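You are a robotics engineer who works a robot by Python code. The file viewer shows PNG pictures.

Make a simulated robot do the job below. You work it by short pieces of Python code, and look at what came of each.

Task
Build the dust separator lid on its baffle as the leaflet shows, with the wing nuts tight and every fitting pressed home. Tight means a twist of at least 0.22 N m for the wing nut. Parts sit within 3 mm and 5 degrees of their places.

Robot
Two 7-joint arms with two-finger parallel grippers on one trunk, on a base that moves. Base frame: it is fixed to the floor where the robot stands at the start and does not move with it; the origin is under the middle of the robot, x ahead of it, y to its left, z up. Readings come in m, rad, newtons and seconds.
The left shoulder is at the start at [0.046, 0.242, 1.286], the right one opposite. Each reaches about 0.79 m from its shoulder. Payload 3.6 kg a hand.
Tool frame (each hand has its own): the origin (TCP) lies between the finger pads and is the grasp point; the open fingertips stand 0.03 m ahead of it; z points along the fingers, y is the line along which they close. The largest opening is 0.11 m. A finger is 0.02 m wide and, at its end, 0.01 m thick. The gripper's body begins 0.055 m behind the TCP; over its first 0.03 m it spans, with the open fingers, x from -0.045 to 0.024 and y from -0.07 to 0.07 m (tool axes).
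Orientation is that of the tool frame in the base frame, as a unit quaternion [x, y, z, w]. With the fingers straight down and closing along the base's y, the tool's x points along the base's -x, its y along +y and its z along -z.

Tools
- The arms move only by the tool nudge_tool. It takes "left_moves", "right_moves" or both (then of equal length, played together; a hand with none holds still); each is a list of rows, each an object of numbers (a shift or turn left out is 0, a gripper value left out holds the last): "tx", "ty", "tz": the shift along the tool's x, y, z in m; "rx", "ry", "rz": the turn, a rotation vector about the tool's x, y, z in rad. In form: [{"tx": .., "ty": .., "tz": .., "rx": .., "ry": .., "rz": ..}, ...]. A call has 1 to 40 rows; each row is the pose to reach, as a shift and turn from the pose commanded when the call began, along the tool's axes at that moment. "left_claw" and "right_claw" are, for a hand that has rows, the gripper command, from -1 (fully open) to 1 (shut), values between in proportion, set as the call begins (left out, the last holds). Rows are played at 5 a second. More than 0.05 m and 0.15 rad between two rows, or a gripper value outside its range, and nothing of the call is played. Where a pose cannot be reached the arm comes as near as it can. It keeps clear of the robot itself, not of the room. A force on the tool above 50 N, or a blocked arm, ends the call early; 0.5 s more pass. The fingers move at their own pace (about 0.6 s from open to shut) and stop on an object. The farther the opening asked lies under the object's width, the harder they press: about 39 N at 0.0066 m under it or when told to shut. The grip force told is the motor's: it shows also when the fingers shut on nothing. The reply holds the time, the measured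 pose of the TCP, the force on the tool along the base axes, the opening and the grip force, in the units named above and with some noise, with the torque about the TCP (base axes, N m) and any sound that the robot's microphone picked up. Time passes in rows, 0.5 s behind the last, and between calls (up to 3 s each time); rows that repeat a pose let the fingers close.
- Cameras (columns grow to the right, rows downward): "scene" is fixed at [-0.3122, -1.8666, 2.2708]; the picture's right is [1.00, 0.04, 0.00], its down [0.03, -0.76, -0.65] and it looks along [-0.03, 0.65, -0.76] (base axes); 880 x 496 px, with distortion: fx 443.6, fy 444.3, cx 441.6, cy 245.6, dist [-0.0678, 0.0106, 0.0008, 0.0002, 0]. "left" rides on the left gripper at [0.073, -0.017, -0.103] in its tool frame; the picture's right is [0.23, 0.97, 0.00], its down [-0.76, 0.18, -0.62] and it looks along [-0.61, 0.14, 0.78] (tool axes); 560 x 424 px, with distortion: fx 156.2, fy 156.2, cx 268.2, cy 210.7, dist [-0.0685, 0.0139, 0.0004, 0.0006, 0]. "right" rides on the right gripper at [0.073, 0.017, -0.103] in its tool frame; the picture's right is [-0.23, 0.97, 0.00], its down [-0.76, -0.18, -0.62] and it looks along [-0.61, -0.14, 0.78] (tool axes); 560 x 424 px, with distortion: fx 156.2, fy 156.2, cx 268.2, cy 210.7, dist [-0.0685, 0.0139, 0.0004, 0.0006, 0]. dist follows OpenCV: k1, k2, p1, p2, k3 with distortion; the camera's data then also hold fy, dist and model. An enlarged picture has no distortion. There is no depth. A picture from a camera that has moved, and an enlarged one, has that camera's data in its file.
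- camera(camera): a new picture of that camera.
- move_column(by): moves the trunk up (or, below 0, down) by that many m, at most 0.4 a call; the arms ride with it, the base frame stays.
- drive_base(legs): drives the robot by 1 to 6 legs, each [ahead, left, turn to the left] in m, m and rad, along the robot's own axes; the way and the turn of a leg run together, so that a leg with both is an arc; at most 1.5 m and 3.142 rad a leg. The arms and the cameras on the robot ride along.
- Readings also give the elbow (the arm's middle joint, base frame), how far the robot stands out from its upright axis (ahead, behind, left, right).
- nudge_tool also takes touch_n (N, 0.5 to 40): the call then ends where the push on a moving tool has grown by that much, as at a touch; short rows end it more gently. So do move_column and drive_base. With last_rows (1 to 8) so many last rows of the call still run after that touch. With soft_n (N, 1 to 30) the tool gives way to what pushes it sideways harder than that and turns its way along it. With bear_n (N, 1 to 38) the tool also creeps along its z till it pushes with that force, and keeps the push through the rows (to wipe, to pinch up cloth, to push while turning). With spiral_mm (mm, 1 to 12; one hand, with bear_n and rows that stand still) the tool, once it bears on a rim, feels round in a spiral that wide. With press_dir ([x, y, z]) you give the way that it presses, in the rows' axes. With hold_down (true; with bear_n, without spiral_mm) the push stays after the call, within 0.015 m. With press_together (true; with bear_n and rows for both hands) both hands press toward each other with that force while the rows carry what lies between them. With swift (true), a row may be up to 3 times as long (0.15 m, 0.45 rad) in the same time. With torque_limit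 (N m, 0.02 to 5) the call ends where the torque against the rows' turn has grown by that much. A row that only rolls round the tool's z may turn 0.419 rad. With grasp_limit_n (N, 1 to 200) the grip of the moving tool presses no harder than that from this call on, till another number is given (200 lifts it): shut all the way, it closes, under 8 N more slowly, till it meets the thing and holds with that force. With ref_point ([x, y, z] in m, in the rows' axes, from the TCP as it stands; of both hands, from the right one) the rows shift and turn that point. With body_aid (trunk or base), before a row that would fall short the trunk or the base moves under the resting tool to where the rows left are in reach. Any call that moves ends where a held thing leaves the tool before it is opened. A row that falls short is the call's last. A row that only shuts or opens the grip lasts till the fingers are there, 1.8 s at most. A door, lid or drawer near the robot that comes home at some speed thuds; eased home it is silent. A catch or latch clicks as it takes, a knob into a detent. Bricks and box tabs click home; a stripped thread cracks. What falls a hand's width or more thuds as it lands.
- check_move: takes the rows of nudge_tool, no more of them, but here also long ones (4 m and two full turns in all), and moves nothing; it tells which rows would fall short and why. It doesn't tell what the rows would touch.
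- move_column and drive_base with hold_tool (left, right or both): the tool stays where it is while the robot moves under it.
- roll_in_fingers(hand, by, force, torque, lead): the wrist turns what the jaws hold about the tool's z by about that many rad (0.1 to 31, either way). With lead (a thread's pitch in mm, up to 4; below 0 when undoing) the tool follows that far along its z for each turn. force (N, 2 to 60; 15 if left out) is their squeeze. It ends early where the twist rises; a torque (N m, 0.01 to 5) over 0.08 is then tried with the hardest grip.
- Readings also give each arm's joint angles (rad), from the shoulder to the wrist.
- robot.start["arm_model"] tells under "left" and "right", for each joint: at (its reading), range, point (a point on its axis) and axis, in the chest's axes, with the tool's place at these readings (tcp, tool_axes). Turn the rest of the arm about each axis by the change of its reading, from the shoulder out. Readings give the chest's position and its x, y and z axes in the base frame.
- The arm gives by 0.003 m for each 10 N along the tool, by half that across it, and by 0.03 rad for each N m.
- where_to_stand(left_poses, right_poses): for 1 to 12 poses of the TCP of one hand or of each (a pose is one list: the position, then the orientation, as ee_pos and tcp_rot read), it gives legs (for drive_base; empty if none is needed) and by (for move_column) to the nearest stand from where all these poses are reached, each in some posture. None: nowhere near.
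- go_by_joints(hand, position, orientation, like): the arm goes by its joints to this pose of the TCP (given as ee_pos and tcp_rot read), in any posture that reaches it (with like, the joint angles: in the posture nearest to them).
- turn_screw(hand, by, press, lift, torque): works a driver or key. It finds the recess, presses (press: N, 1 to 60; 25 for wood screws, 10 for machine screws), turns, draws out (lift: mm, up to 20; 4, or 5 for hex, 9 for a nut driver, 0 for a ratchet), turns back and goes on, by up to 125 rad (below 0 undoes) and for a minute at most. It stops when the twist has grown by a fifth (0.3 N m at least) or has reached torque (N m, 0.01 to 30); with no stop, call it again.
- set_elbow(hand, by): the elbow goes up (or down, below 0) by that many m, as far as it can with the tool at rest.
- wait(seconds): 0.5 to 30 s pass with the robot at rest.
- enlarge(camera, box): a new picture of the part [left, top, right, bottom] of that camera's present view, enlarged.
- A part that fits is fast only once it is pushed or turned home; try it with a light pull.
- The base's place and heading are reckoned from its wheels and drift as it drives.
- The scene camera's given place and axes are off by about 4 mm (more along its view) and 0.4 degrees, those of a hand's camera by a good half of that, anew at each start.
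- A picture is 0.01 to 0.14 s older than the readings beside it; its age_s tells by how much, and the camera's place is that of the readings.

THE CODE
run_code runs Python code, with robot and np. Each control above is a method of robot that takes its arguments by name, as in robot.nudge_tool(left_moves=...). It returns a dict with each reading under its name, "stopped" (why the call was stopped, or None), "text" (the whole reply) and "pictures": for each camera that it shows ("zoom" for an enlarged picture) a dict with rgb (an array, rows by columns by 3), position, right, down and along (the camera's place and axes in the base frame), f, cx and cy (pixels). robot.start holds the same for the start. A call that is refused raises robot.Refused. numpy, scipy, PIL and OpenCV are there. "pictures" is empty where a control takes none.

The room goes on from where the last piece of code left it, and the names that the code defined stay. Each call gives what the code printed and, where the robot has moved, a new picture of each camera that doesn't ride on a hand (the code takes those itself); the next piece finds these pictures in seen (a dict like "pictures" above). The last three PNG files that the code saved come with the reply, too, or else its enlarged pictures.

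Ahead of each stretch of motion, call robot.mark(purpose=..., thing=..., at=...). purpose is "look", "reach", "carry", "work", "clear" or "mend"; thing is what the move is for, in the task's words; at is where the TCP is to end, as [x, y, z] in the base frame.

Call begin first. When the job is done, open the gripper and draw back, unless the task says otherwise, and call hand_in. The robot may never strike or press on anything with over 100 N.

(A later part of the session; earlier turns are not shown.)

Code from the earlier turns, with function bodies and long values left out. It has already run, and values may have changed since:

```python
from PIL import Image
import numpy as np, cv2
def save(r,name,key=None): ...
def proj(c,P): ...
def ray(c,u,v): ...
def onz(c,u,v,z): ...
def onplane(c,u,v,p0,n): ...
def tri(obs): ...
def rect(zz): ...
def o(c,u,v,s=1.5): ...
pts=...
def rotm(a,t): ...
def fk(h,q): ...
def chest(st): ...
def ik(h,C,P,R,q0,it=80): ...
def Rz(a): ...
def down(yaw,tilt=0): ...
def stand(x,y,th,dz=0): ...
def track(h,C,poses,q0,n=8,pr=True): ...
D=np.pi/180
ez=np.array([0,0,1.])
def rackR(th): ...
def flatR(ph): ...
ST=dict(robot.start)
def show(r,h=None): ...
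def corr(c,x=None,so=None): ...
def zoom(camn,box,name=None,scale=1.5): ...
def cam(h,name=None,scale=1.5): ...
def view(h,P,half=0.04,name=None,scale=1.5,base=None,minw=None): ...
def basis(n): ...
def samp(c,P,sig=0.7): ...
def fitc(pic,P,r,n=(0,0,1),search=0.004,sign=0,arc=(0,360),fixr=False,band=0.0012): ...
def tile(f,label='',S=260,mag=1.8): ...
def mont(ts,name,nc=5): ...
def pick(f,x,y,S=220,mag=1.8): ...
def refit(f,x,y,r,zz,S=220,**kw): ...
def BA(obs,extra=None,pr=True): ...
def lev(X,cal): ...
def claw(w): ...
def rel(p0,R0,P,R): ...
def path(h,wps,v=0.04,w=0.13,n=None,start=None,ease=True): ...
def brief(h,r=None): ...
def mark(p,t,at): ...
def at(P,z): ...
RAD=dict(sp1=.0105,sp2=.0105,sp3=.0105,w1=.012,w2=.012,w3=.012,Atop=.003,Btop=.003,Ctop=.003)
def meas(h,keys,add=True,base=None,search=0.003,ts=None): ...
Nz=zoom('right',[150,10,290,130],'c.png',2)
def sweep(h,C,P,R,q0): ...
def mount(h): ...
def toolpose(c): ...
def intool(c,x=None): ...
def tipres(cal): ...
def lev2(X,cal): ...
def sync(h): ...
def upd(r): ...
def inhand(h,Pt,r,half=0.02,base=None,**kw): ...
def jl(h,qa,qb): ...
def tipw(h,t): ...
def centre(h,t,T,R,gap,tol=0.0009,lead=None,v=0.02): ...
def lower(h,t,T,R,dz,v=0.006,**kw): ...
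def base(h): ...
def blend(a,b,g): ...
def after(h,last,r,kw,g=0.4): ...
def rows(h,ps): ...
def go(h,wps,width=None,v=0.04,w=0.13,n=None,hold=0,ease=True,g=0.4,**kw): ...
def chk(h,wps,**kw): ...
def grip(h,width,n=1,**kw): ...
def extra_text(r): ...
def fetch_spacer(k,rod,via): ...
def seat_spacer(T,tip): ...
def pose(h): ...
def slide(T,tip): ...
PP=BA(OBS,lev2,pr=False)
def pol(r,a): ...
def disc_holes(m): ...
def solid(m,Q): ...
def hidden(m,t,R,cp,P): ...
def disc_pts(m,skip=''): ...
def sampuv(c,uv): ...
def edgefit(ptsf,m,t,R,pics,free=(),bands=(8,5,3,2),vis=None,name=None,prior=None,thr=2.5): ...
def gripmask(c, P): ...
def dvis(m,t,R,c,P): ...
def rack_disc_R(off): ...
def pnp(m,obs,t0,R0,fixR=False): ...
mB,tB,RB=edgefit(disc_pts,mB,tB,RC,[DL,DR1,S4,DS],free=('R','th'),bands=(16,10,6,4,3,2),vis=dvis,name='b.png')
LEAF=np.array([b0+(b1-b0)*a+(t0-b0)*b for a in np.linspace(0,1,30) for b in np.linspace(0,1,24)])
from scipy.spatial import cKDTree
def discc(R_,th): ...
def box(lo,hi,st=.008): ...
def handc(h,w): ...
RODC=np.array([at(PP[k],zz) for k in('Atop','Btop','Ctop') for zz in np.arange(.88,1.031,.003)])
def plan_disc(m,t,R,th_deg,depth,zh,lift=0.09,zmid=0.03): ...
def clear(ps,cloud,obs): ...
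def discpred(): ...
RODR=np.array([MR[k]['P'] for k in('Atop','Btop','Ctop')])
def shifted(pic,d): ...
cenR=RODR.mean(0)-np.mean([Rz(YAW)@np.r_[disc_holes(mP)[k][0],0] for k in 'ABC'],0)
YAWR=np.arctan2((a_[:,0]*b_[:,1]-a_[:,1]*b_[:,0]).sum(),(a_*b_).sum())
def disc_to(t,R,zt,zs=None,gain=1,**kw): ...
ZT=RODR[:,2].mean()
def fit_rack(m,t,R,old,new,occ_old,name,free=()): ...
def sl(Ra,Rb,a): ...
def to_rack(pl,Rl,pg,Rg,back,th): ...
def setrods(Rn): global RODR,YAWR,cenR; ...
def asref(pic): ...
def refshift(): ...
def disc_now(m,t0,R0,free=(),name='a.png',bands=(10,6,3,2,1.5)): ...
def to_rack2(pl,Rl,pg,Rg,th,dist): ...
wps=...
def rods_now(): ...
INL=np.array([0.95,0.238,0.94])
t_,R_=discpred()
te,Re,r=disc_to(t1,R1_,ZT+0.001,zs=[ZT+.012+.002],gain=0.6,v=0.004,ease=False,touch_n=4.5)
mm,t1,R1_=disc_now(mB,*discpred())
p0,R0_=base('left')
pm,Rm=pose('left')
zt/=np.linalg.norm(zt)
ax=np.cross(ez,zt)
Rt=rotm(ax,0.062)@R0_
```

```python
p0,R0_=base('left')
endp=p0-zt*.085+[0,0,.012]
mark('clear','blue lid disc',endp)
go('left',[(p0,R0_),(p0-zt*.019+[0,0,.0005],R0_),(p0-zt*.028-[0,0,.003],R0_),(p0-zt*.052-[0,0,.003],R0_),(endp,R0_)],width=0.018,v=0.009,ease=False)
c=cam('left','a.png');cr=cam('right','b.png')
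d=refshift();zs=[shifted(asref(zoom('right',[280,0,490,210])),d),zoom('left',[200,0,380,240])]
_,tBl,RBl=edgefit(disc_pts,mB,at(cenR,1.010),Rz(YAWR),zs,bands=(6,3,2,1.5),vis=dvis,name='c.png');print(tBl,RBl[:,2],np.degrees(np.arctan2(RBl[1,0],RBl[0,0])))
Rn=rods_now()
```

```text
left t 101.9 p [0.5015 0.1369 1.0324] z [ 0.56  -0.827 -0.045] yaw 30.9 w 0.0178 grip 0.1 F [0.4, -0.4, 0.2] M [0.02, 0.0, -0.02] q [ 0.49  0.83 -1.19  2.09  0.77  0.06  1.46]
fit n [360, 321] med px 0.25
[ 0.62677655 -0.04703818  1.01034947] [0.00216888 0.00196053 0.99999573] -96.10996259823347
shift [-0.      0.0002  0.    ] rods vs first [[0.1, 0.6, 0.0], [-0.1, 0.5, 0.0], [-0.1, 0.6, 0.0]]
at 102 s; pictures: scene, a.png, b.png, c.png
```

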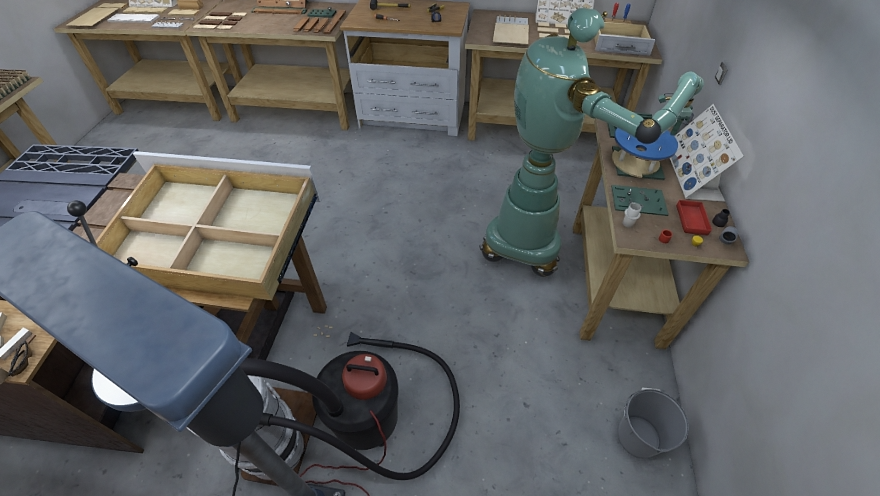

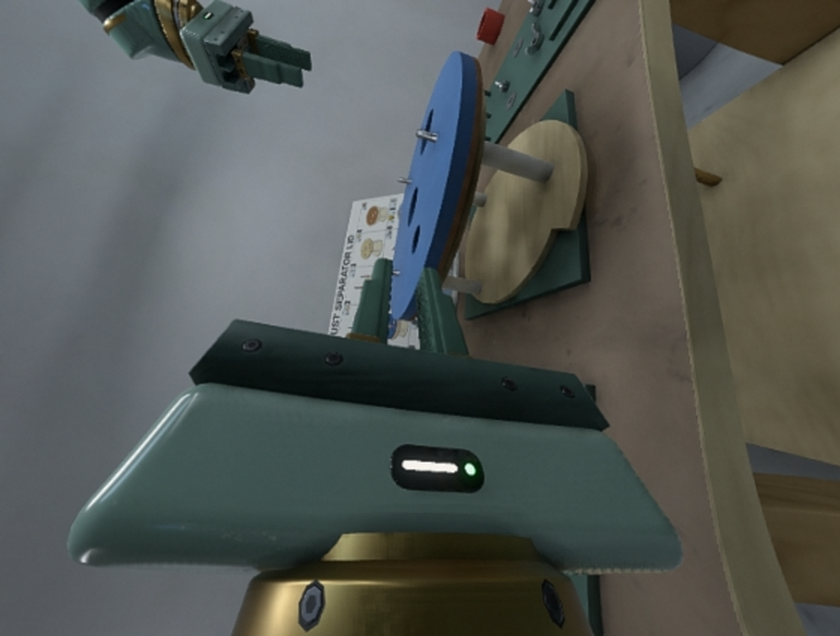

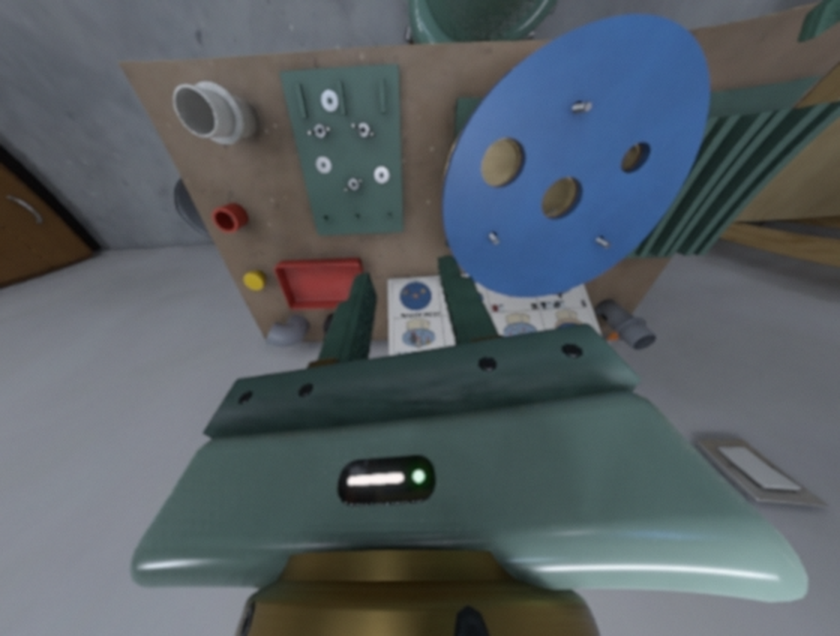

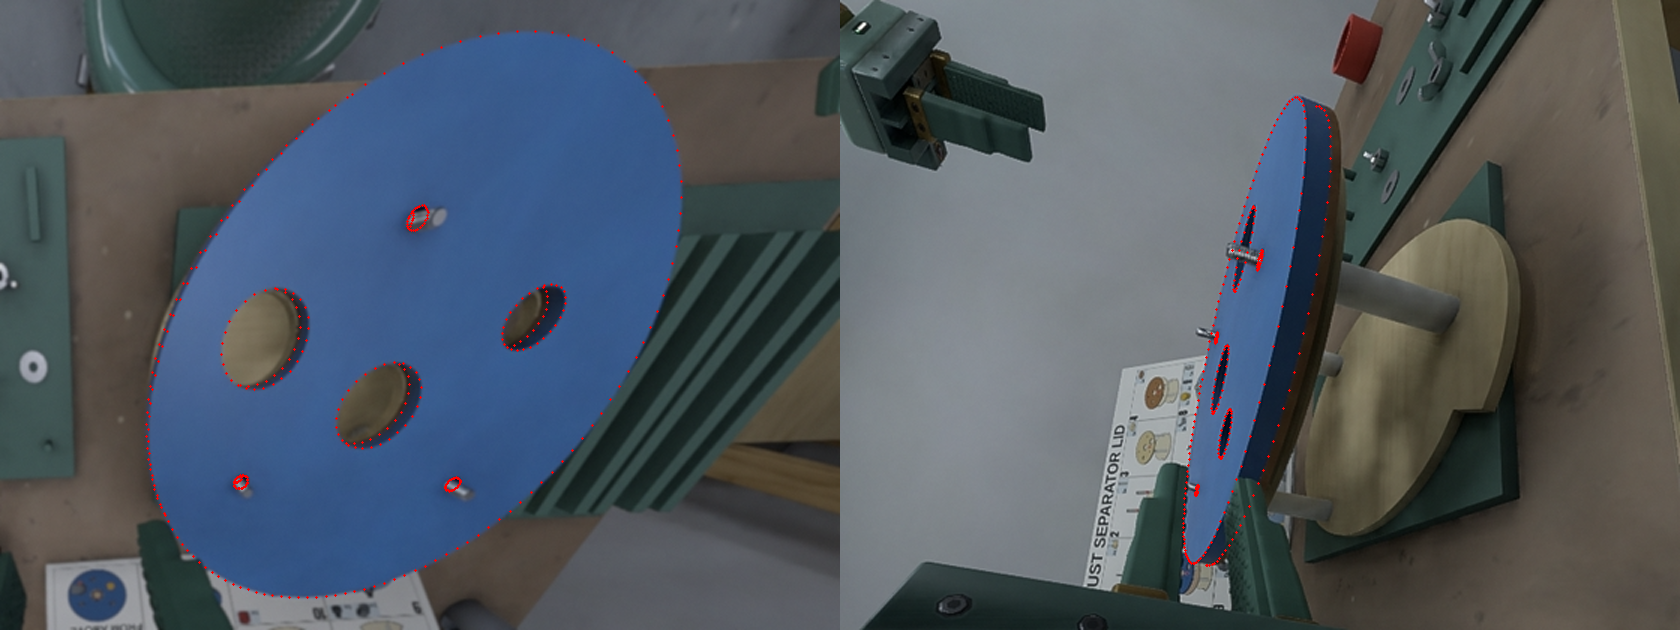

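```python
setrods(Rn)
ZLID=1.0095
for k in('n1','n2','n3'): RAD[k]=.009
ts=[];NF={}
b=cam('right')
for k in('n1','n2','n3'):
    P=PP[k]+[0,0,.002]
    f=fitc(Nz,P,.0042,search=.003);f2=fitc(view('right',P,.02,base=b),P,.0042,search=.003);fo=fitc(Nz,f['P'],.009,search=.001)
    Q,res=tri([(corr(t[0]),t[1],t[2]) for t in (f['ob'],f2['ob'])]+[(corr(c),u,v) for c,u,v in pts[k]]);print(k,Q.round(4),res,f['r'],fo['r']);PP[k]=Q
    ts+=[tile(f,k,260,6),tile(f2,k,260,6)]
mont(ts,'a.png',6)
def ortho(pic,P,half,z=None,S=500):
    c=corr(pic);g=np.linspace(-half,half,S);X=np.stack([P[0]-g[:,None]+0*g[None],P[1]-g[None]+0*g[:,None],np.full((S,S),P[2] if z is None else z)],-1)
    uv=proj(c,X.reshape(-1,3)).reshape(S,S,2).astype(np.float32);return cv2.remap(pic['rgb'],uv[...,0],uv[...,1],cv2.INTER_CUBIC)
TR=view('right',[.53,-.33,.87],.085,base=b)
Image.fromarray(ortho(TR,[.53,-.33,.872],.1,S=1000)).save('b.png')
NL=view('left',PP['n2'],.02,'c.png')
C=chest(ST)
def yawrange(h,P,q0):
    out=[]
    for yw in range(-180,181,30):
        q,e,el=ik(h,C,P,down(yw*D),q0,it=60);out.append('%d:%.2f%s'%(yw,q[6],'' if e<1e-3 else '!'))
    return ' '.join(out)
for k,zz in (('w1',.9),('w2',.9),('w3',.9),('Atop',1.05),('Btop',1.05),('Ctop',1.05)): print(k,yawrange('right',at(PP[k],zz),[1.2,.9,-1.2,1.8,1.9,-1.9,1.0]))
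```

```text
[ 0.62818726 -0.04773028  1.02983335] -96.1225900869369
n1 [ 0.5217 -0.2955  0.8774] [0.0002 0.0002 0.0003 0.0005] 0.004166338242518007 0.008052359454515568
n2 [ 0.5939 -0.3298  0.8771] [0.0002 0.     0.0002 0.0002] 0.004075206502247411 0.008074511139398798
n3 [ 0.5123 -0.3621  0.8769] [0.0002 0.0002 0.0001 0.0004] 0.004183465829026414 0.008062337602410744
w1 -180:-1.96 -150:-2.49 -120:2.98! -90:2.75 -60:2.22 -30:1.70 0:1.18 30:0.66 60:0.13 90:-0.39 120:-0.91 150:-1.44 180:-1.96
w2 -180:-2.01 -150:-2.53 -120:2.98! -90:2.70 -60:2.18 -30:1.66 0:1.13 30:0.61 60:0.09 90:-0.44 120:-0.96 150:-1.48 180:-2.01
w3 -180:-2.27 -150:-2.79 -120:2.96 -90:2.44 -60:1.92 -30:1.40 0:0.87 30:0.35 60:-0.17 90:-0.70 120:-1.22 150:-1.74 180:-2.27
Atop -180:-0.98 -150:-1.50 -120:2.98! -90:2.98! -60:2.98! -30:2.60 0:2.12 30:1.62 60:1.10 90:0.58 120:0.06 150:-0.46 180:-0.98
Btop -180:-1.36 -150:-1.87 -120:2.98! -90:2.98! -60:2.70 -30:2.25 0:1.76 30:1.25 60:0.73 90:0.20 120:-0.32 150:-0.84 180:-1.36
Ctop -180:-1.49 -150:-2.00 -120:2.98! -90:2.98! -60:2.60 -30:2.12 0:1.62 30:1.10 60:0.58 90:0.06 120:-0.46 150:-0.98 180:-1.49
at 102 s; pictures: a.png, b.png, c.png
```

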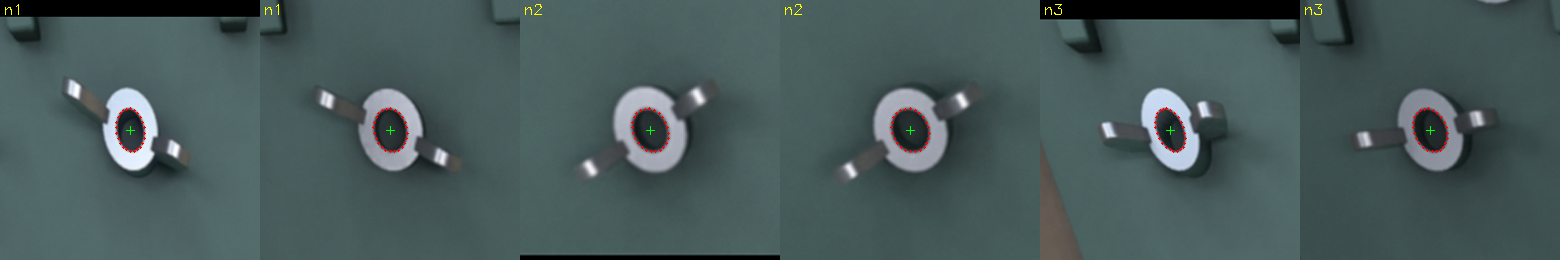

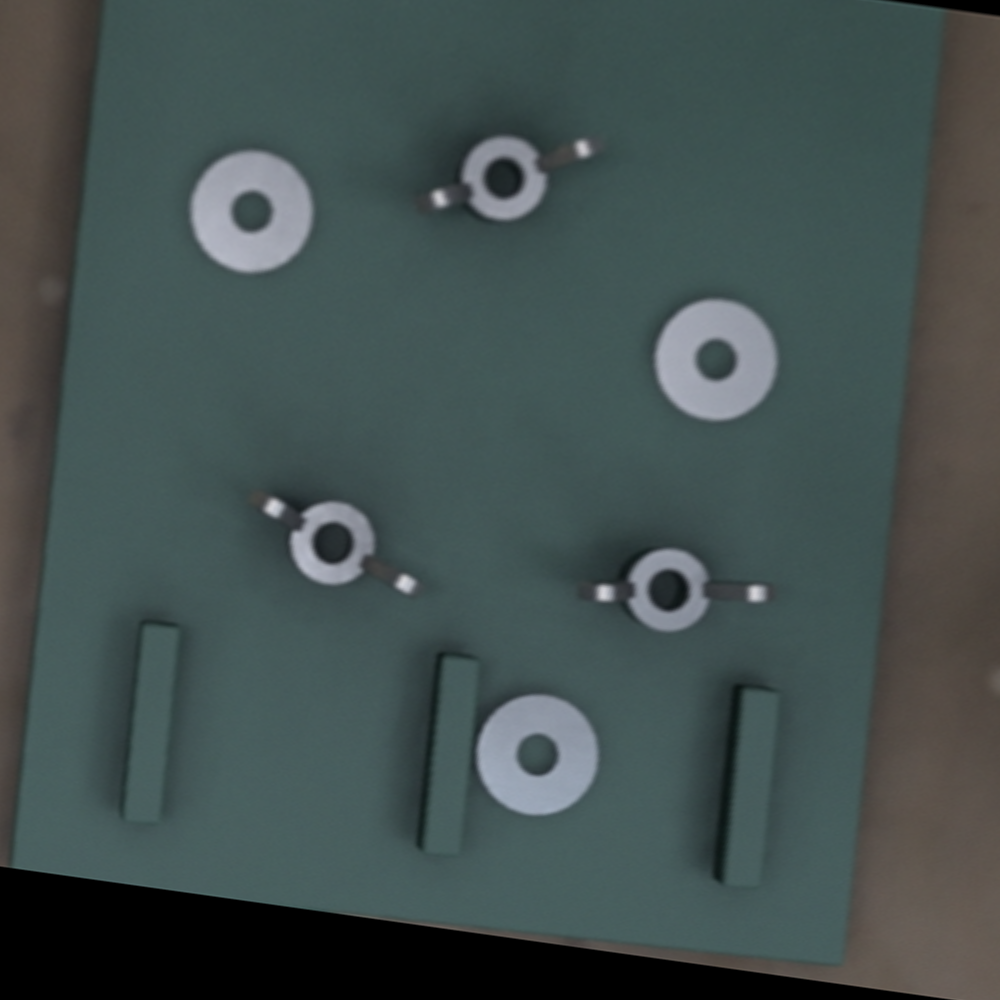

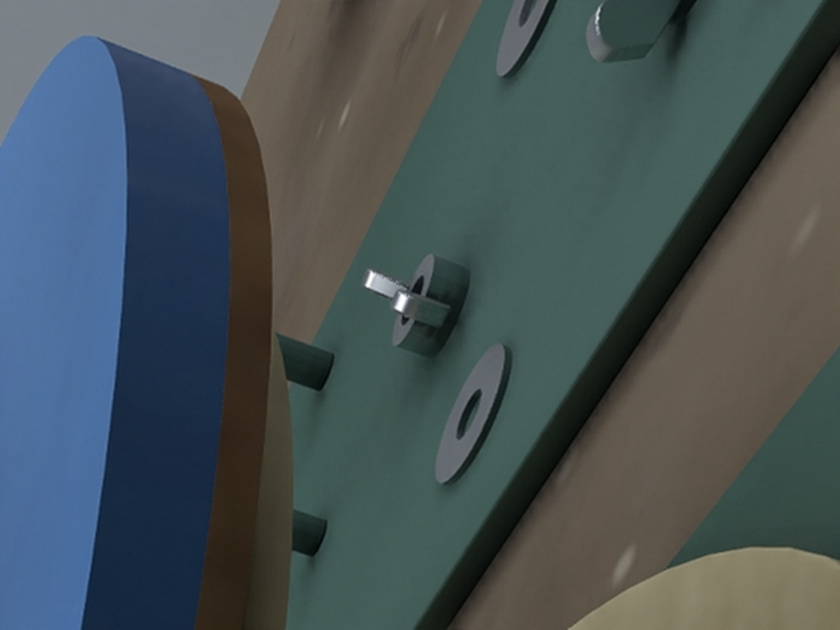

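```python
Rw=down(84*D)
ZTRAY=0.868
LID=at(cenR,ZLID)+discc(.15,.016)
OB=dict(lid=cKDTree(np.r_[LID,RODC]),leaf=cKDTree(LEAF))
def hover_pick(k,R,via,width,zh=0.922):
    wp=via+[(at(PP[k],0.99),R),(at(PP[k],zh),R)]
    ps=path('right',wp+[(at(PP[k],.898),R)],start=base('right'));print('clear',clear(ps[2:],handc('right',width),OB))
    go('right',wp,width=width)
mark('reach','washer',at(PP['w1'],.898))
hover_pick('w1',Rw,[(at(PP['w1'],1.08),down(70*D))],0.033)
c=cam('right','a.png');ts=[];M=meas('right',['w1'],ts=ts,base=c,add=False);Z=view('right',PP['w1'],.03,'b.png',base=c)
pc,Rc=toolpose(c);print(Rc.T@(M['w1']['P']-pc))
```

```text
clear {'lid': 0.041, 'leaf': 0.159}
right t 105.1 p [ 0.5871 -0.2828  0.9218] z [-0.001 -0.004 -1.   ] yaw 83.9 w 0.0324 grip 0.2 F [0.7, 0.8, -1.1] M [0.01, 0.0, 0.03] q [ 0.78  1.26 -1.16  1.86  1.63 -1.48 -0.26]
right w1 [-0.3  0.2  0. ] 12.15 0.0
[-0.00281241 -0.00087001  0.05330877]
at 105 s; pictures: scene, a.png, b.png
```

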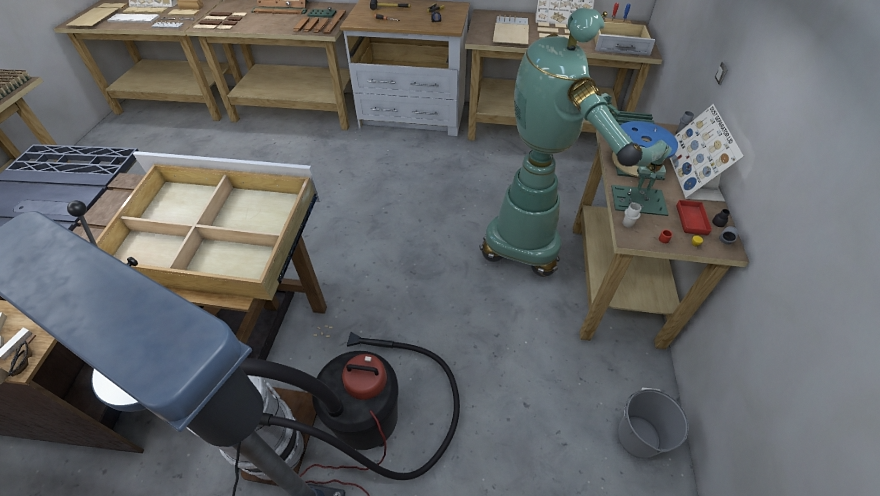

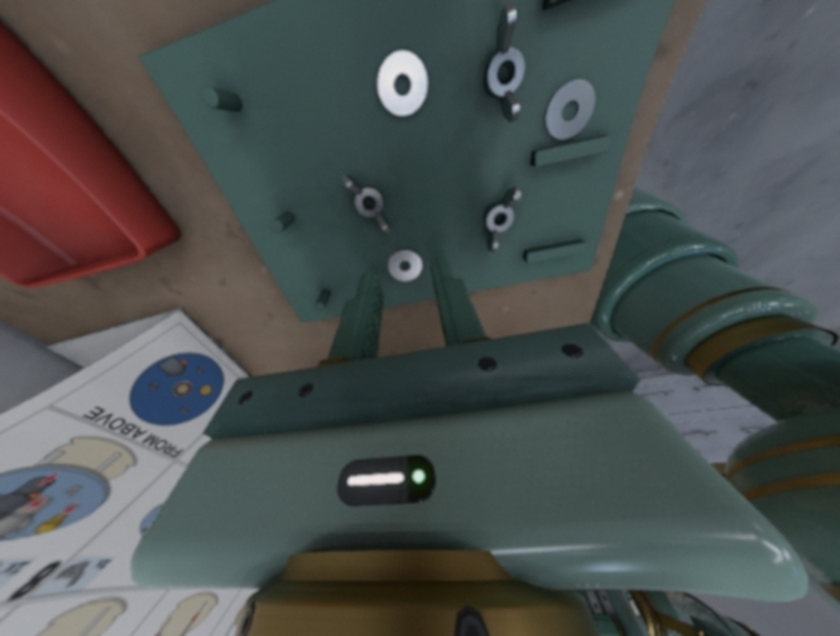

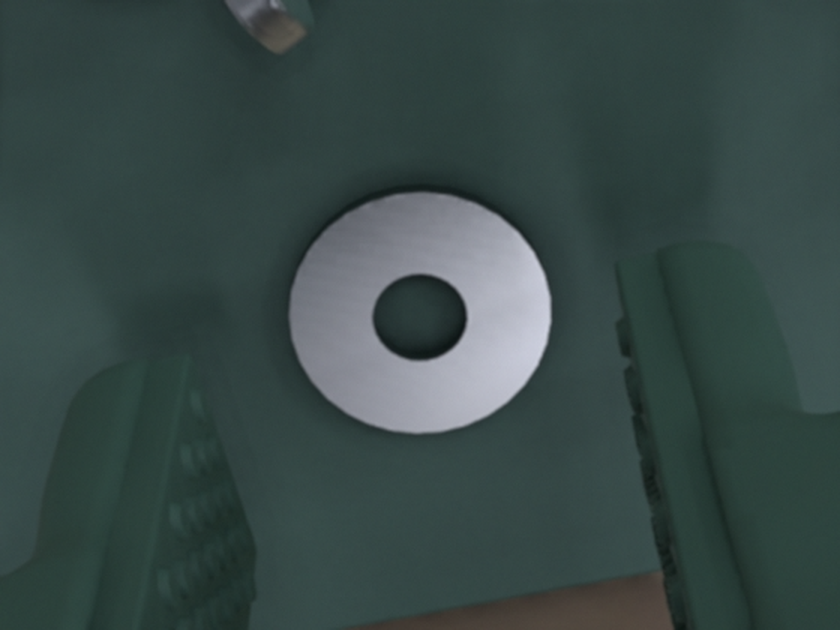

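```python
def down_touch(h,f,R,z,off=np.zeros(3),touch=2.5,gain=0.85):
    pc,Rc=toolpose(f['ob'][0]);p0,R0=base(h);d=at(f['P']+off-(pc+Rc[:,2]*.03),0)*gain
    go(h,[(at(p0+d,p0[2]+(z+.004-pc[2])),R0)],v=0.012,ease=False,g=0)
    p0,R0=base(h)
    return go(h,[(p0-[0,0,.009],R0)],v=0.002,ease=False,touch_n=touch)
r=down_touch('right',M['w1'],Rw,ZTRAY+.03)
Z=zoom('right',[235,160,305,215],'a.png')
```

```text
right t 106.1 p [ 0.5877 -0.2798  0.9016] z [ 0.001 -0.003 -1.   ] yaw 83.8 w 0.0324 grip 0.1 F [0.2, -0.1, 0.2] M [-0.01, 0.02, 0.0] q [ 0.75  1.23 -1.17  1.82  1.59 -1.44 -0.28]
right t 107.5 p [ 0.5889 -0.28    0.898 ] z [ 0.001 -0.003 -1.   ] yaw 83.9 w 0.0324 grip 0.4 F [0.3, -0.3, 1.3] M [0.03, 0.04, -0.02] q [ 0.74  1.22 -1.17  1.81  1.58 -1.43 -0.28]
  >> ["stopped in row 4 (right hand): the force on the tool changed by as much as was asked; the commanded pose now lies on the row's line, as far along as the tool got"]
at 107 s; pictures: scene, a.png
```

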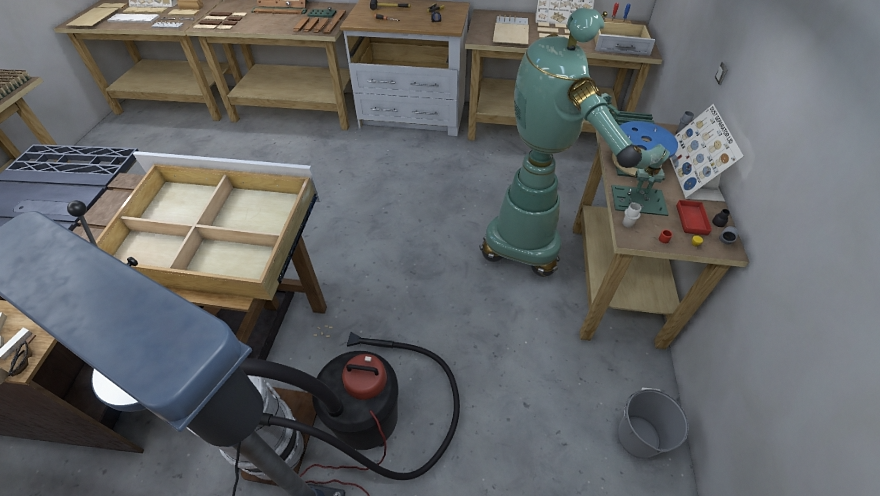

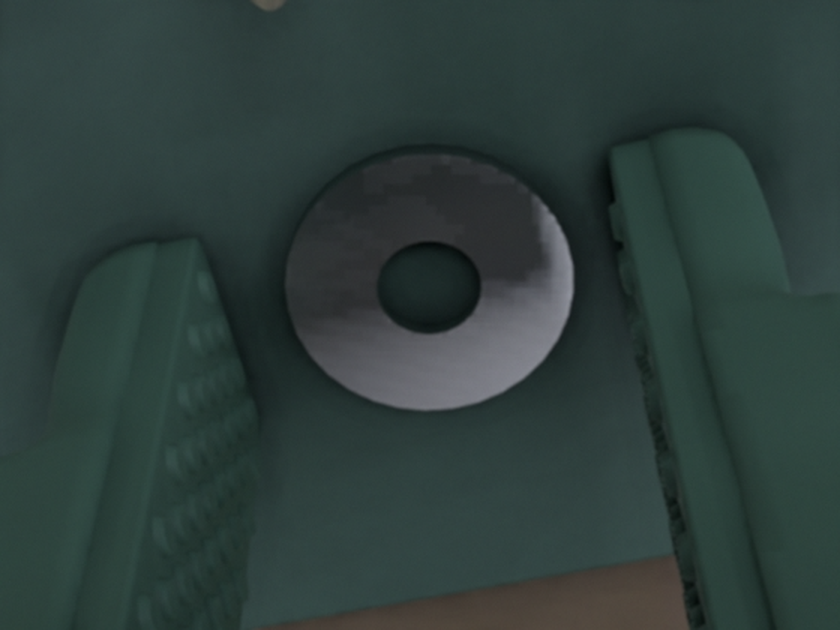

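```python
grip('right',0,grasp_limit_n=20)
p0,_=base('right')
RODW={'A':RODR[0],'B':RODR[1],'C':RODR[2]}
mark('carry','washer',at(RODW['B'],ZLID+.031))
go('right',[(at(p0,.93),Rw)],v=0.015,ease=False)
c=cam('right');f=inhand('right',[0,0,.028],.012,search=.003,base=c);fi=inhand('right',f['T'],.0042,search=.001,base=c)
mont([tile(f,'',400),tile(fi,'',400)],'a.png')
```

```text
right t 108.5 p [ 0.5888 -0.28    0.898 ] z [-0.001 -0.001 -1.   ] yaw 83.9 w 0.0215 grip 19.0 F [-1.1, 0.1, 1.8] M [0.0, -0.01, 0.03] q [ 0.74  1.22 -1.17  1.8   1.58 -1.43 -0.28]
right t 109.6 p [ 0.5879 -0.2808  0.9286] z [-0.001 -0.002 -1.   ] yaw 83.8 w 0.0215 grip 19.4 F [-0.3, 0.6, -0.9] M [-0.01, 0.03, 0.0] q [ 0.79  1.27 -1.15  1.87  1.66 -1.5  -0.24]
in hand [ 4.  -0.1 28. ] 12.03
in hand [ 4. -0. 28.] 4.4
at 110 s; pictures: scene, a.png
```

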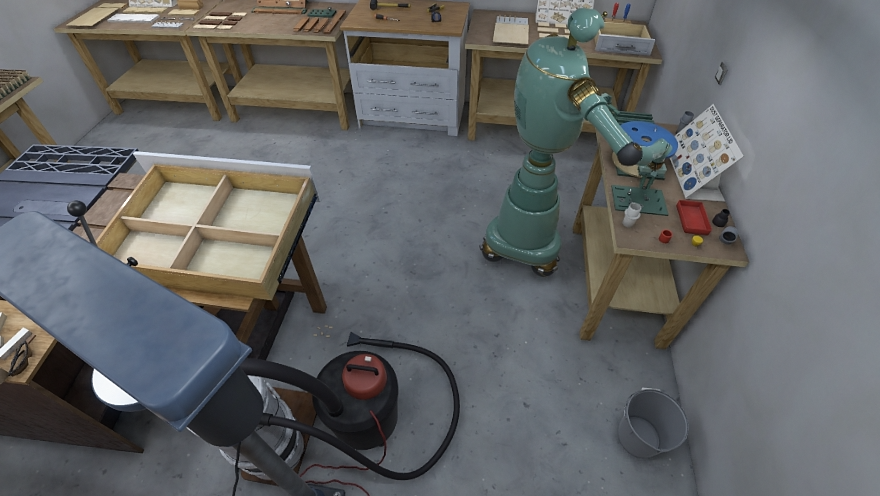

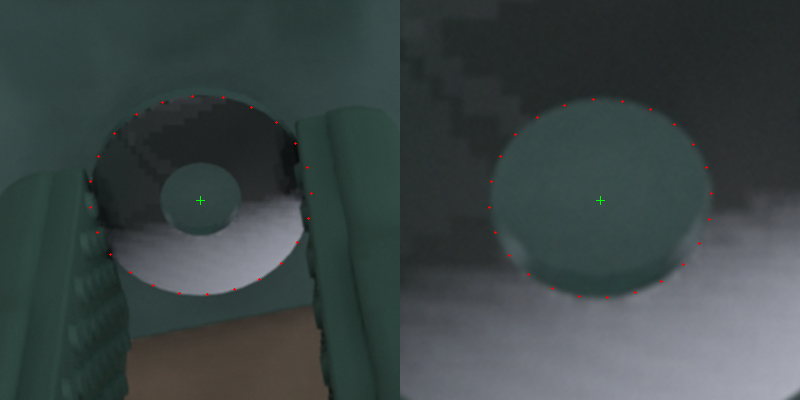

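```python
wt=fi['T']+[0,0,.002]
def carry_to_rod(rod,t,R,short=0.022,gap=0.01):
    p0,R0=base('right');hv=RODW[rod]+[0,0,gap]+R[:,0]*short-R@t
    mid=at(p0,1.085)+(hv-p0)*[.25,.25,0]
    wp=[(at(p0,1.02),R0),(mid,sl(R0,R,.5)),(hv+(at(p0,hv[2])-hv)*.2+[0,0,.012],R),(hv,R)]
    ps=path('right',wp,start=base('right'));print('clear',clear(ps[:-2],handc('right',.022),OB))
    go('right',wp)
def see_rod(rod,search=0.003,arc=(0,360),P=None):
    c=cam('right');P=RODW[rod] if P is None else P
    f=fitc(view('right',P,.015,base=c),P,.003,search=search,fixr=True,band=.0005,arc=arc);pc,Rc=toolpose(c);f['T']=Rc.T@(f['P']-pc)
    print('rod',((f['P']-RODW[rod])*1000).round(1),'in tool',(f['T']*1000).round(1));return f
carry_to_rod('B',wt,Rw)
fr=see_rod('B');c=cam('right');fi=inhand('right',fi['T'],.0044,search=.001,base=c)
mont([tile(fr,'',400,3),tile(fi,'',400,5)],'a.png')
ZL=view('left',RODW['B'],.02,'b.png')
```

```text
clear {'lid': 0.024, 'leaf': 0.186}
right t 113.0 p [0.6859 0.0038 1.0697] z [ 0.001  0.001 -1.   ] yaw 83.9 w 0.0215 grip 19.7 F [-1.0, -0.2, 0.0] M [0.02, 0.05, -0.02] q [ 1.35  0.45 -1.25  1.47  2.03 -2.14  0.4 ]
rod [ 1.6 -0.9  0. ] in tool [-17.2  -2.2  40.4]
in hand [ 4.  0. 28.] 4.34
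at 113 s; pictures: scene, a.png, b.png
```

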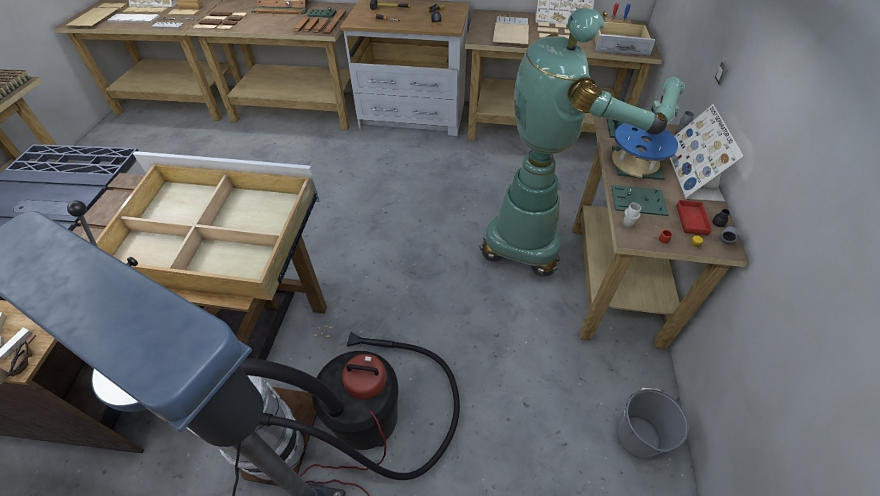

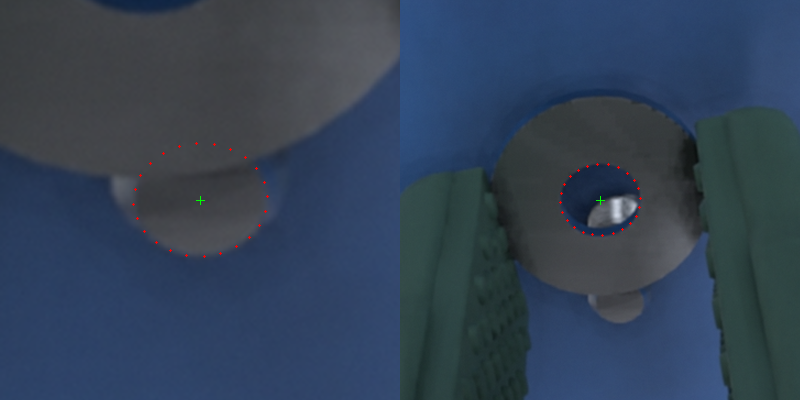

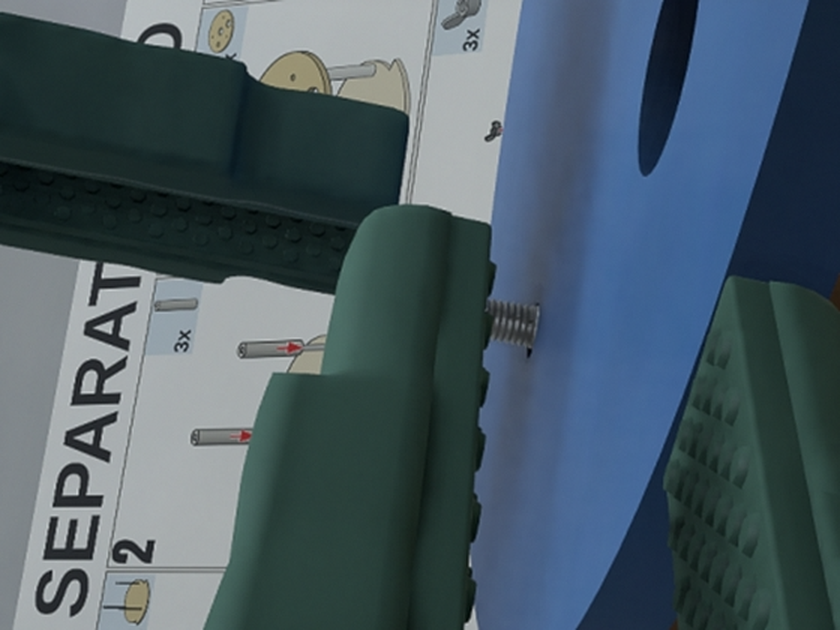

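```python
def step(h,d,**kw):
    p0,R0=base(h);return go(h,[(p0+R0@np.array(d,float),R0)],**dict(dict(v=0.01,g=0),**kw))
d=fr['T']-wt-[0,0,.002];step('right',d)
def thru(rod,wt,name='a.png',arc=(0,360)):
    c=cam('right');pc,Rc=toolpose(c);P=at(pc+Rc@wt,RODW[rod][2])
    z_=view('right',P,.012,base=c)
    f=fitc(z_,P,.003,n=-Rc[:,2],search=.002,fixr=True,band=.0005,arc=arc);f['T']=Rc.T@(f['P']-pc);print('rod - hole (tool mm)',((f['T']-wt)*1000).round(1))
    Image.fromarray(tile(f,'',700,3)).save(name);return f
fr=thru('B',wt,arc=(-10,190))
```

```text
right t 114.1 p [0.6911 0.0244 1.0621] z [ 0.001  0.001 -1.   ] yaw 83.8 w 0.0215 grip 19.5 F [0.3, 0.6, -0.9] M [-0.03, -0.01, 0.0] q [ 1.34  0.39 -1.26  1.4   2.   -2.12  0.39]
rod - hole (tool mm) [-0.5  0.   2.6]
at 114 s; pictures: scene, a.png
```

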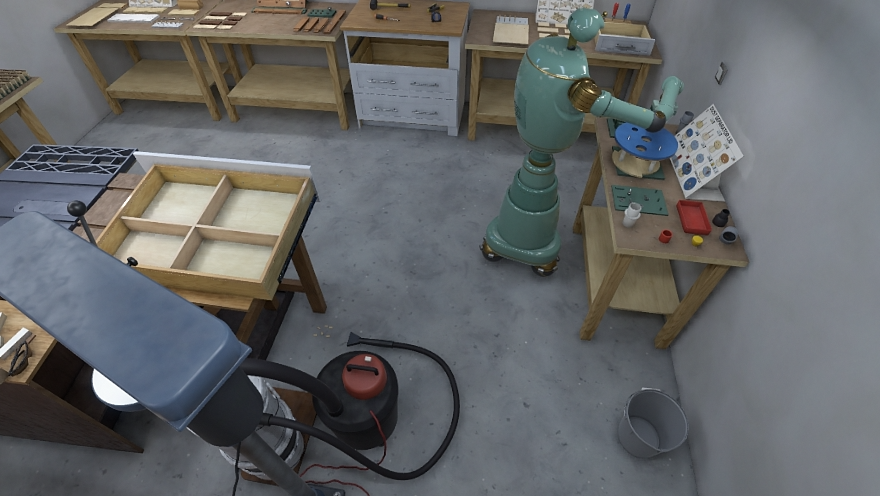

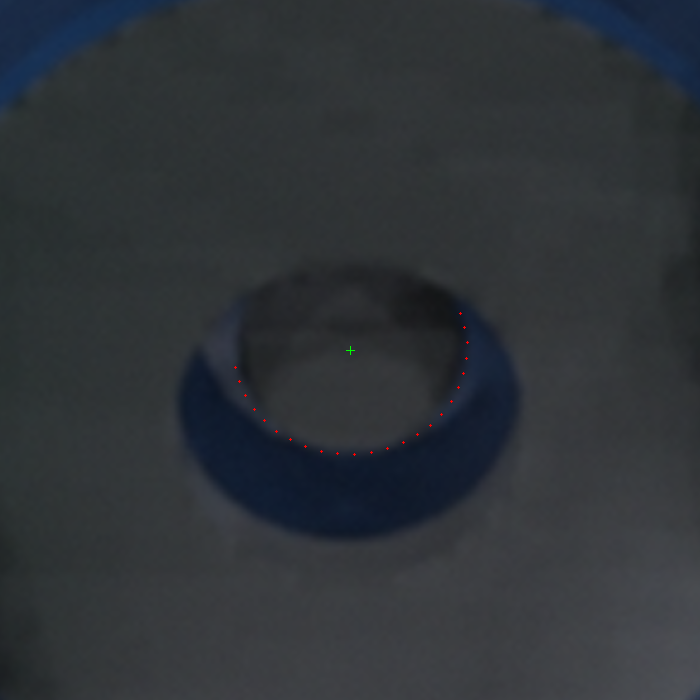

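```python
def washer_down(fr,wt):
    p0,R0=base('right');d=R0@((fr['T']-wt)*[.6,.6,0]);z0=pose('right')[0][2]
    r=go('right',[(p0+d-[0,0,.002],R0),(p0+d-[0,0,z0-(ZLID+.03)+.002],R0)],v=0.005,ease=False,touch_n=4,g=0)
    print('washer bottom z',tipw('right',wt)[2]);return r
r=washer_down(fr,wt)
Z=zoom('right',[235,160,305,215],'a.png')
```

```text
right t 115.9 p [0.6905 0.0243 1.0398] z [-0.001  0.    -1.   ] yaw 83.9 w 0.0215 grip 19.0 F [0.0, 0.1, 1.0] M [-0.05, 0.01, 0.04] q [ 1.3   0.38 -1.25  1.38  1.93 -2.08  0.35]
  >> ["stopped in row 5 (right hand): the force on the tool changed by as much as was asked; the commanded pose now lies on the row's line, as far along as the tool got"]
washer bottom z 1.0098464115715
at 116 s; pictures: scene, a.png
```

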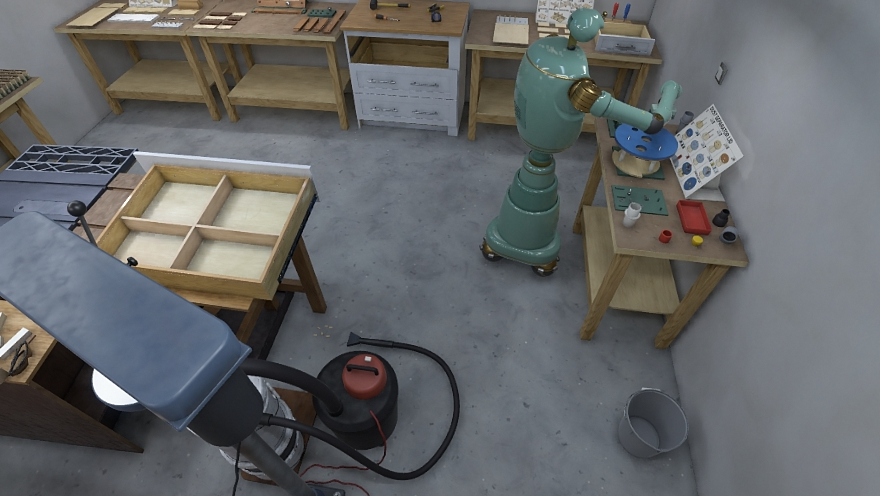

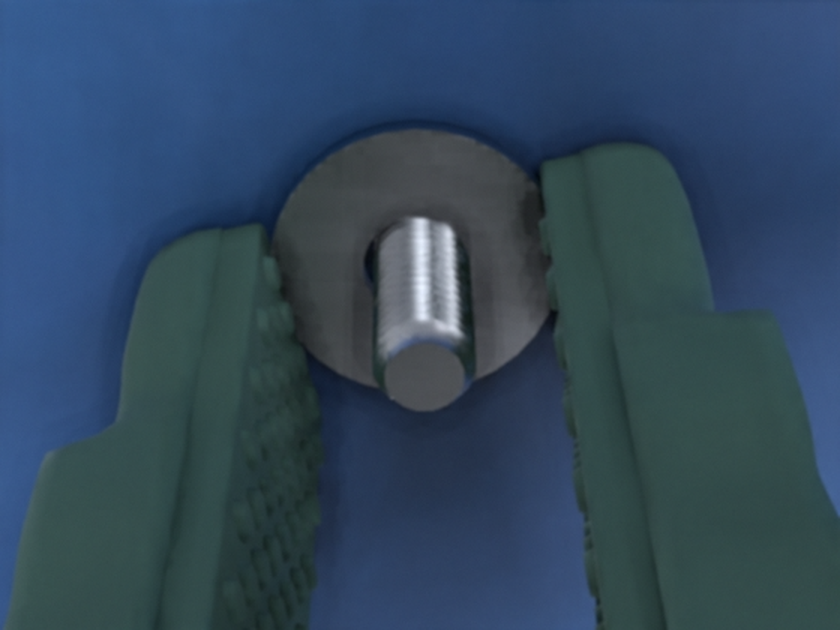

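```python
def leave_to(k,R,thing,width,prev,zup=1.078):
    p0,R0=base('right')
    mark('clear',prev,at(p0,zup));grip('right',width)
    mark('reach',thing,at(PP[k],.898))
    tg=at(PP[k],zup)
    hover_pick(k,R,[(at(p0,zup-.008),R0),(at(p0+(tg-p0)*.2,zup+.004),sl(R0,R,.2)),(at(p0+(tg-p0)*.85,zup-.012),R)],width)
def pick_washer(k,rod,off=np.zeros(3)):
    c=cam('right');M=meas('right',[k],base=c,add=False)
    down_touch('right',M[k],Rw,ZTRAY+.03,off=off)
    if pose('right')[0][2]>0.9: print('touch too high');return None
    grip('right',0,grasp_limit_n=20)
    if not 0.019<ST['right_width']<0.025: print('bad grip');return None
    c=cam('right');f=inhand('right',[0,0,.028],.012,search=.005,base=c);fi=inhand('right',f['T'],.0044,search=.001,base=c)
    wt=fi['T']+[0,0,.002]
    mark('carry','washer',at(RODW[rod],ZLID+.031))
    carry_to_rod(rod,wt,Rw,short=0.026)
    fr=see_rod(rod);fi=inhand('right',fi['T'],.0044,search=.001);wt=fi['T']+[0,0,.002]
    mont([tile(fr,'',400,3),tile(fi,'',400,5)],'b.png')
    return fr,wt
leave_to('w3',Rw,'washer',0.033,'washer')
out=pick_washer('w3','C')
```

```text
right t 116.5 p [0.6906 0.0244 1.0399] z [-0.001 -0.    -1.   ] yaw 83.9 w 0.0323 grip 0.0 F [-0.6, -0.4, 1.4] M [-0.05, 0.02, 0.0] q [ 1.3   0.38 -1.25  1.38  1.93 -2.08  0.35]
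clear {'lid': 0.022, 'leaf': 0.183}
right t 120.3 p [ 0.5589 -0.3742  0.9192] z [-0.001  0.    -1.   ] yaw 83.9 w 0.0325 grip 0.1 F [-0.1, 0.3, 0.6] M [0.0, -0.01, 0.01] q [ 0.74  1.48 -1.25  1.81  1.68 -1.22 -0.58]
right w3 [0.  0.5 0. ] 12.05 0.0
right t 121.1 p [ 0.5591 -0.3741  0.9027] z [ 0.001  0.001 -1.   ] yaw 83.9 w 0.0325 grip 0.0 F [-0.1, -0.2, 0.1] M [-0.03, 0.0, 0.01] q [ 0.72  1.45 -1.26  1.77  1.65 -1.18 -0.59]
right t 122.6 p [ 0.5586 -0.3743  0.8987] z [-0.001  0.001 -1.   ] yaw 83.9 w 0.0325 grip 0.2 F [0.9, 0.2, 1.8] M [-0.02, -0.02, 0.01] q [ 0.72  1.44 -1.26  1.76  1.64 -1.17 -0.6 ]
  >> ["stopped in row 5 (right hand): the force on the tool changed by as much as was asked; the commanded pose now lies on the row's line, as far along as the tool got"]
right t 123.4 p [ 0.5587 -0.3748  0.8971] z [ 0. -0. -1.] yaw 84.3 w 0.0231 grip 18.5 F [1.3, 0.5, 2.2] M [0.03, 0.01, 0.01] q [ 0.72  1.44 -1.26  1.76  1.64 -1.17 -0.6 ]
in hand [ 0.3 -0.  28. ] 11.97
in hand [ 0.3 -0.  28. ] 4.31
clear {'lid': 0.043, 'leaf': 0.196}
right t 126.1 p [ 0.6623 -0.156   1.0695] z [-0.    -0.001 -1.   ] yaw 84.3 w 0.0231 grip 18.2 F [0.6, 0.5, -0.8] M [-0.01, -0.07, -0.01] q [ 1.18  0.9  -1.07  1.77  2.08 -2.18  0.24]
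rod [-0.8 -1.9  0. ] in tool [-23.   -0.1  39.5]
in hand [ 0.3 -0.  28. ] 4.35
at 126 s; pictures: scene, b.png
```

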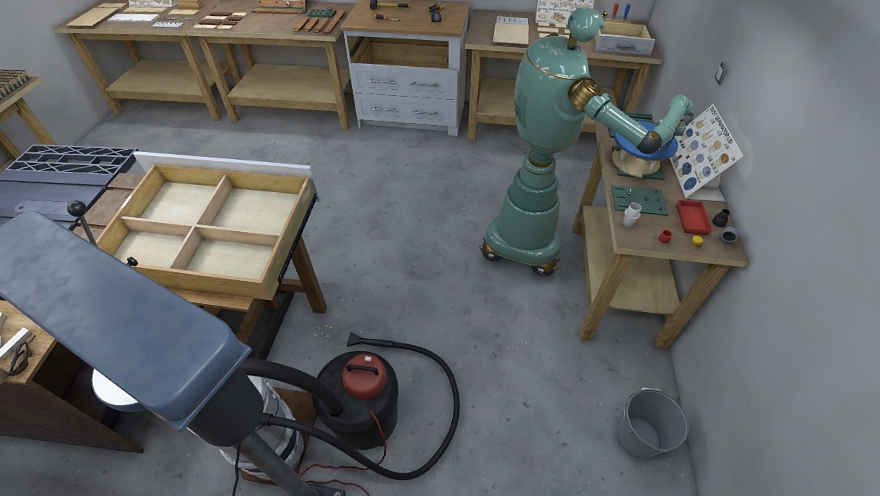

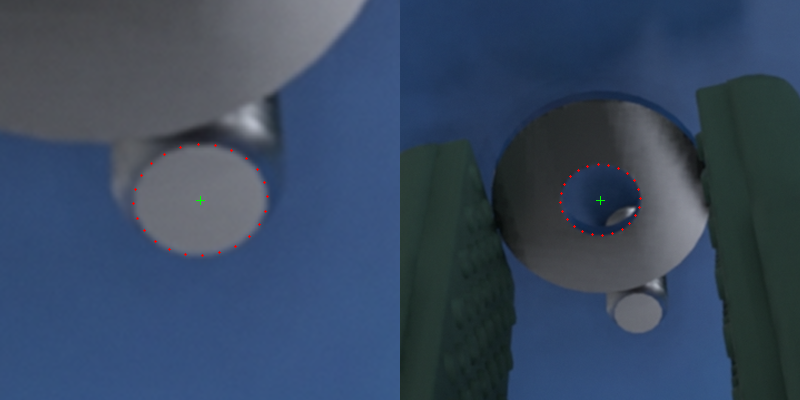

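```python
def put_washer(rod,fr,wt):
    step('right',fr['T']-wt-[0,0,.002])
    fr=thru(rod,wt,arc=(-10,190))
    if np.linalg.norm((fr['T']-wt)[:2])>0.0013:
        step('right',(fr['T']-wt)*[.8,.8,0],n=1,ease=False);fr=thru(rod,wt,arc=(-10,190))
    washer_down(fr,wt)
    Z=zoom('right',[235,160,305,215],'b.png',1)
    return tipw('right',wt)[2]<1.013
ok=put_washer('C',*out)
```

```text
right t 127.2 p [ 0.665  -0.1335  1.0621] z [-0.    -0.001 -1.   ] yaw 84.3 w 0.0231 grip 17.8 F [-0.5, 0.7, -0.1] M [0.01, 0.03, -0.04] q [ 1.18  0.84 -1.09  1.75  2.05 -2.17  0.27]
rod - hole (tool mm) [-2.  -1.3  2.7]
right t 127.9 p [ 0.6652 -0.1317  1.0624] z [-0. -0. -1.] yaw 84.3 w 0.0231 grip 18.4 F [-0.2, 0.9, 0.6] M [-0.02, 0.0, 0.01] q [ 1.18  0.83 -1.1   1.74  2.05 -2.17  0.28]
rod - hole (tool mm) [ 0.6 -0.4  2. ]
right t 129.6 p [ 0.6661 -0.1325  1.0391] z [ 0.  0. -1.] yaw 84.2 w 0.0231 grip 18.7 F [-1.9, -0.1, 1.2] M [-0.01, 0.01, 0.01] q [ 1.13  0.82 -1.09  1.72  1.98 -2.12  0.23]
  >> ["stopped in row 5 (right hand): the force on the tool changed by as much as was asked; the commanded pose now lies on the row's line, as far along as the tool got"]
washer bottom z 1.0090631666783143
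at 130 s; pictures: scene, a.png, b.png
```

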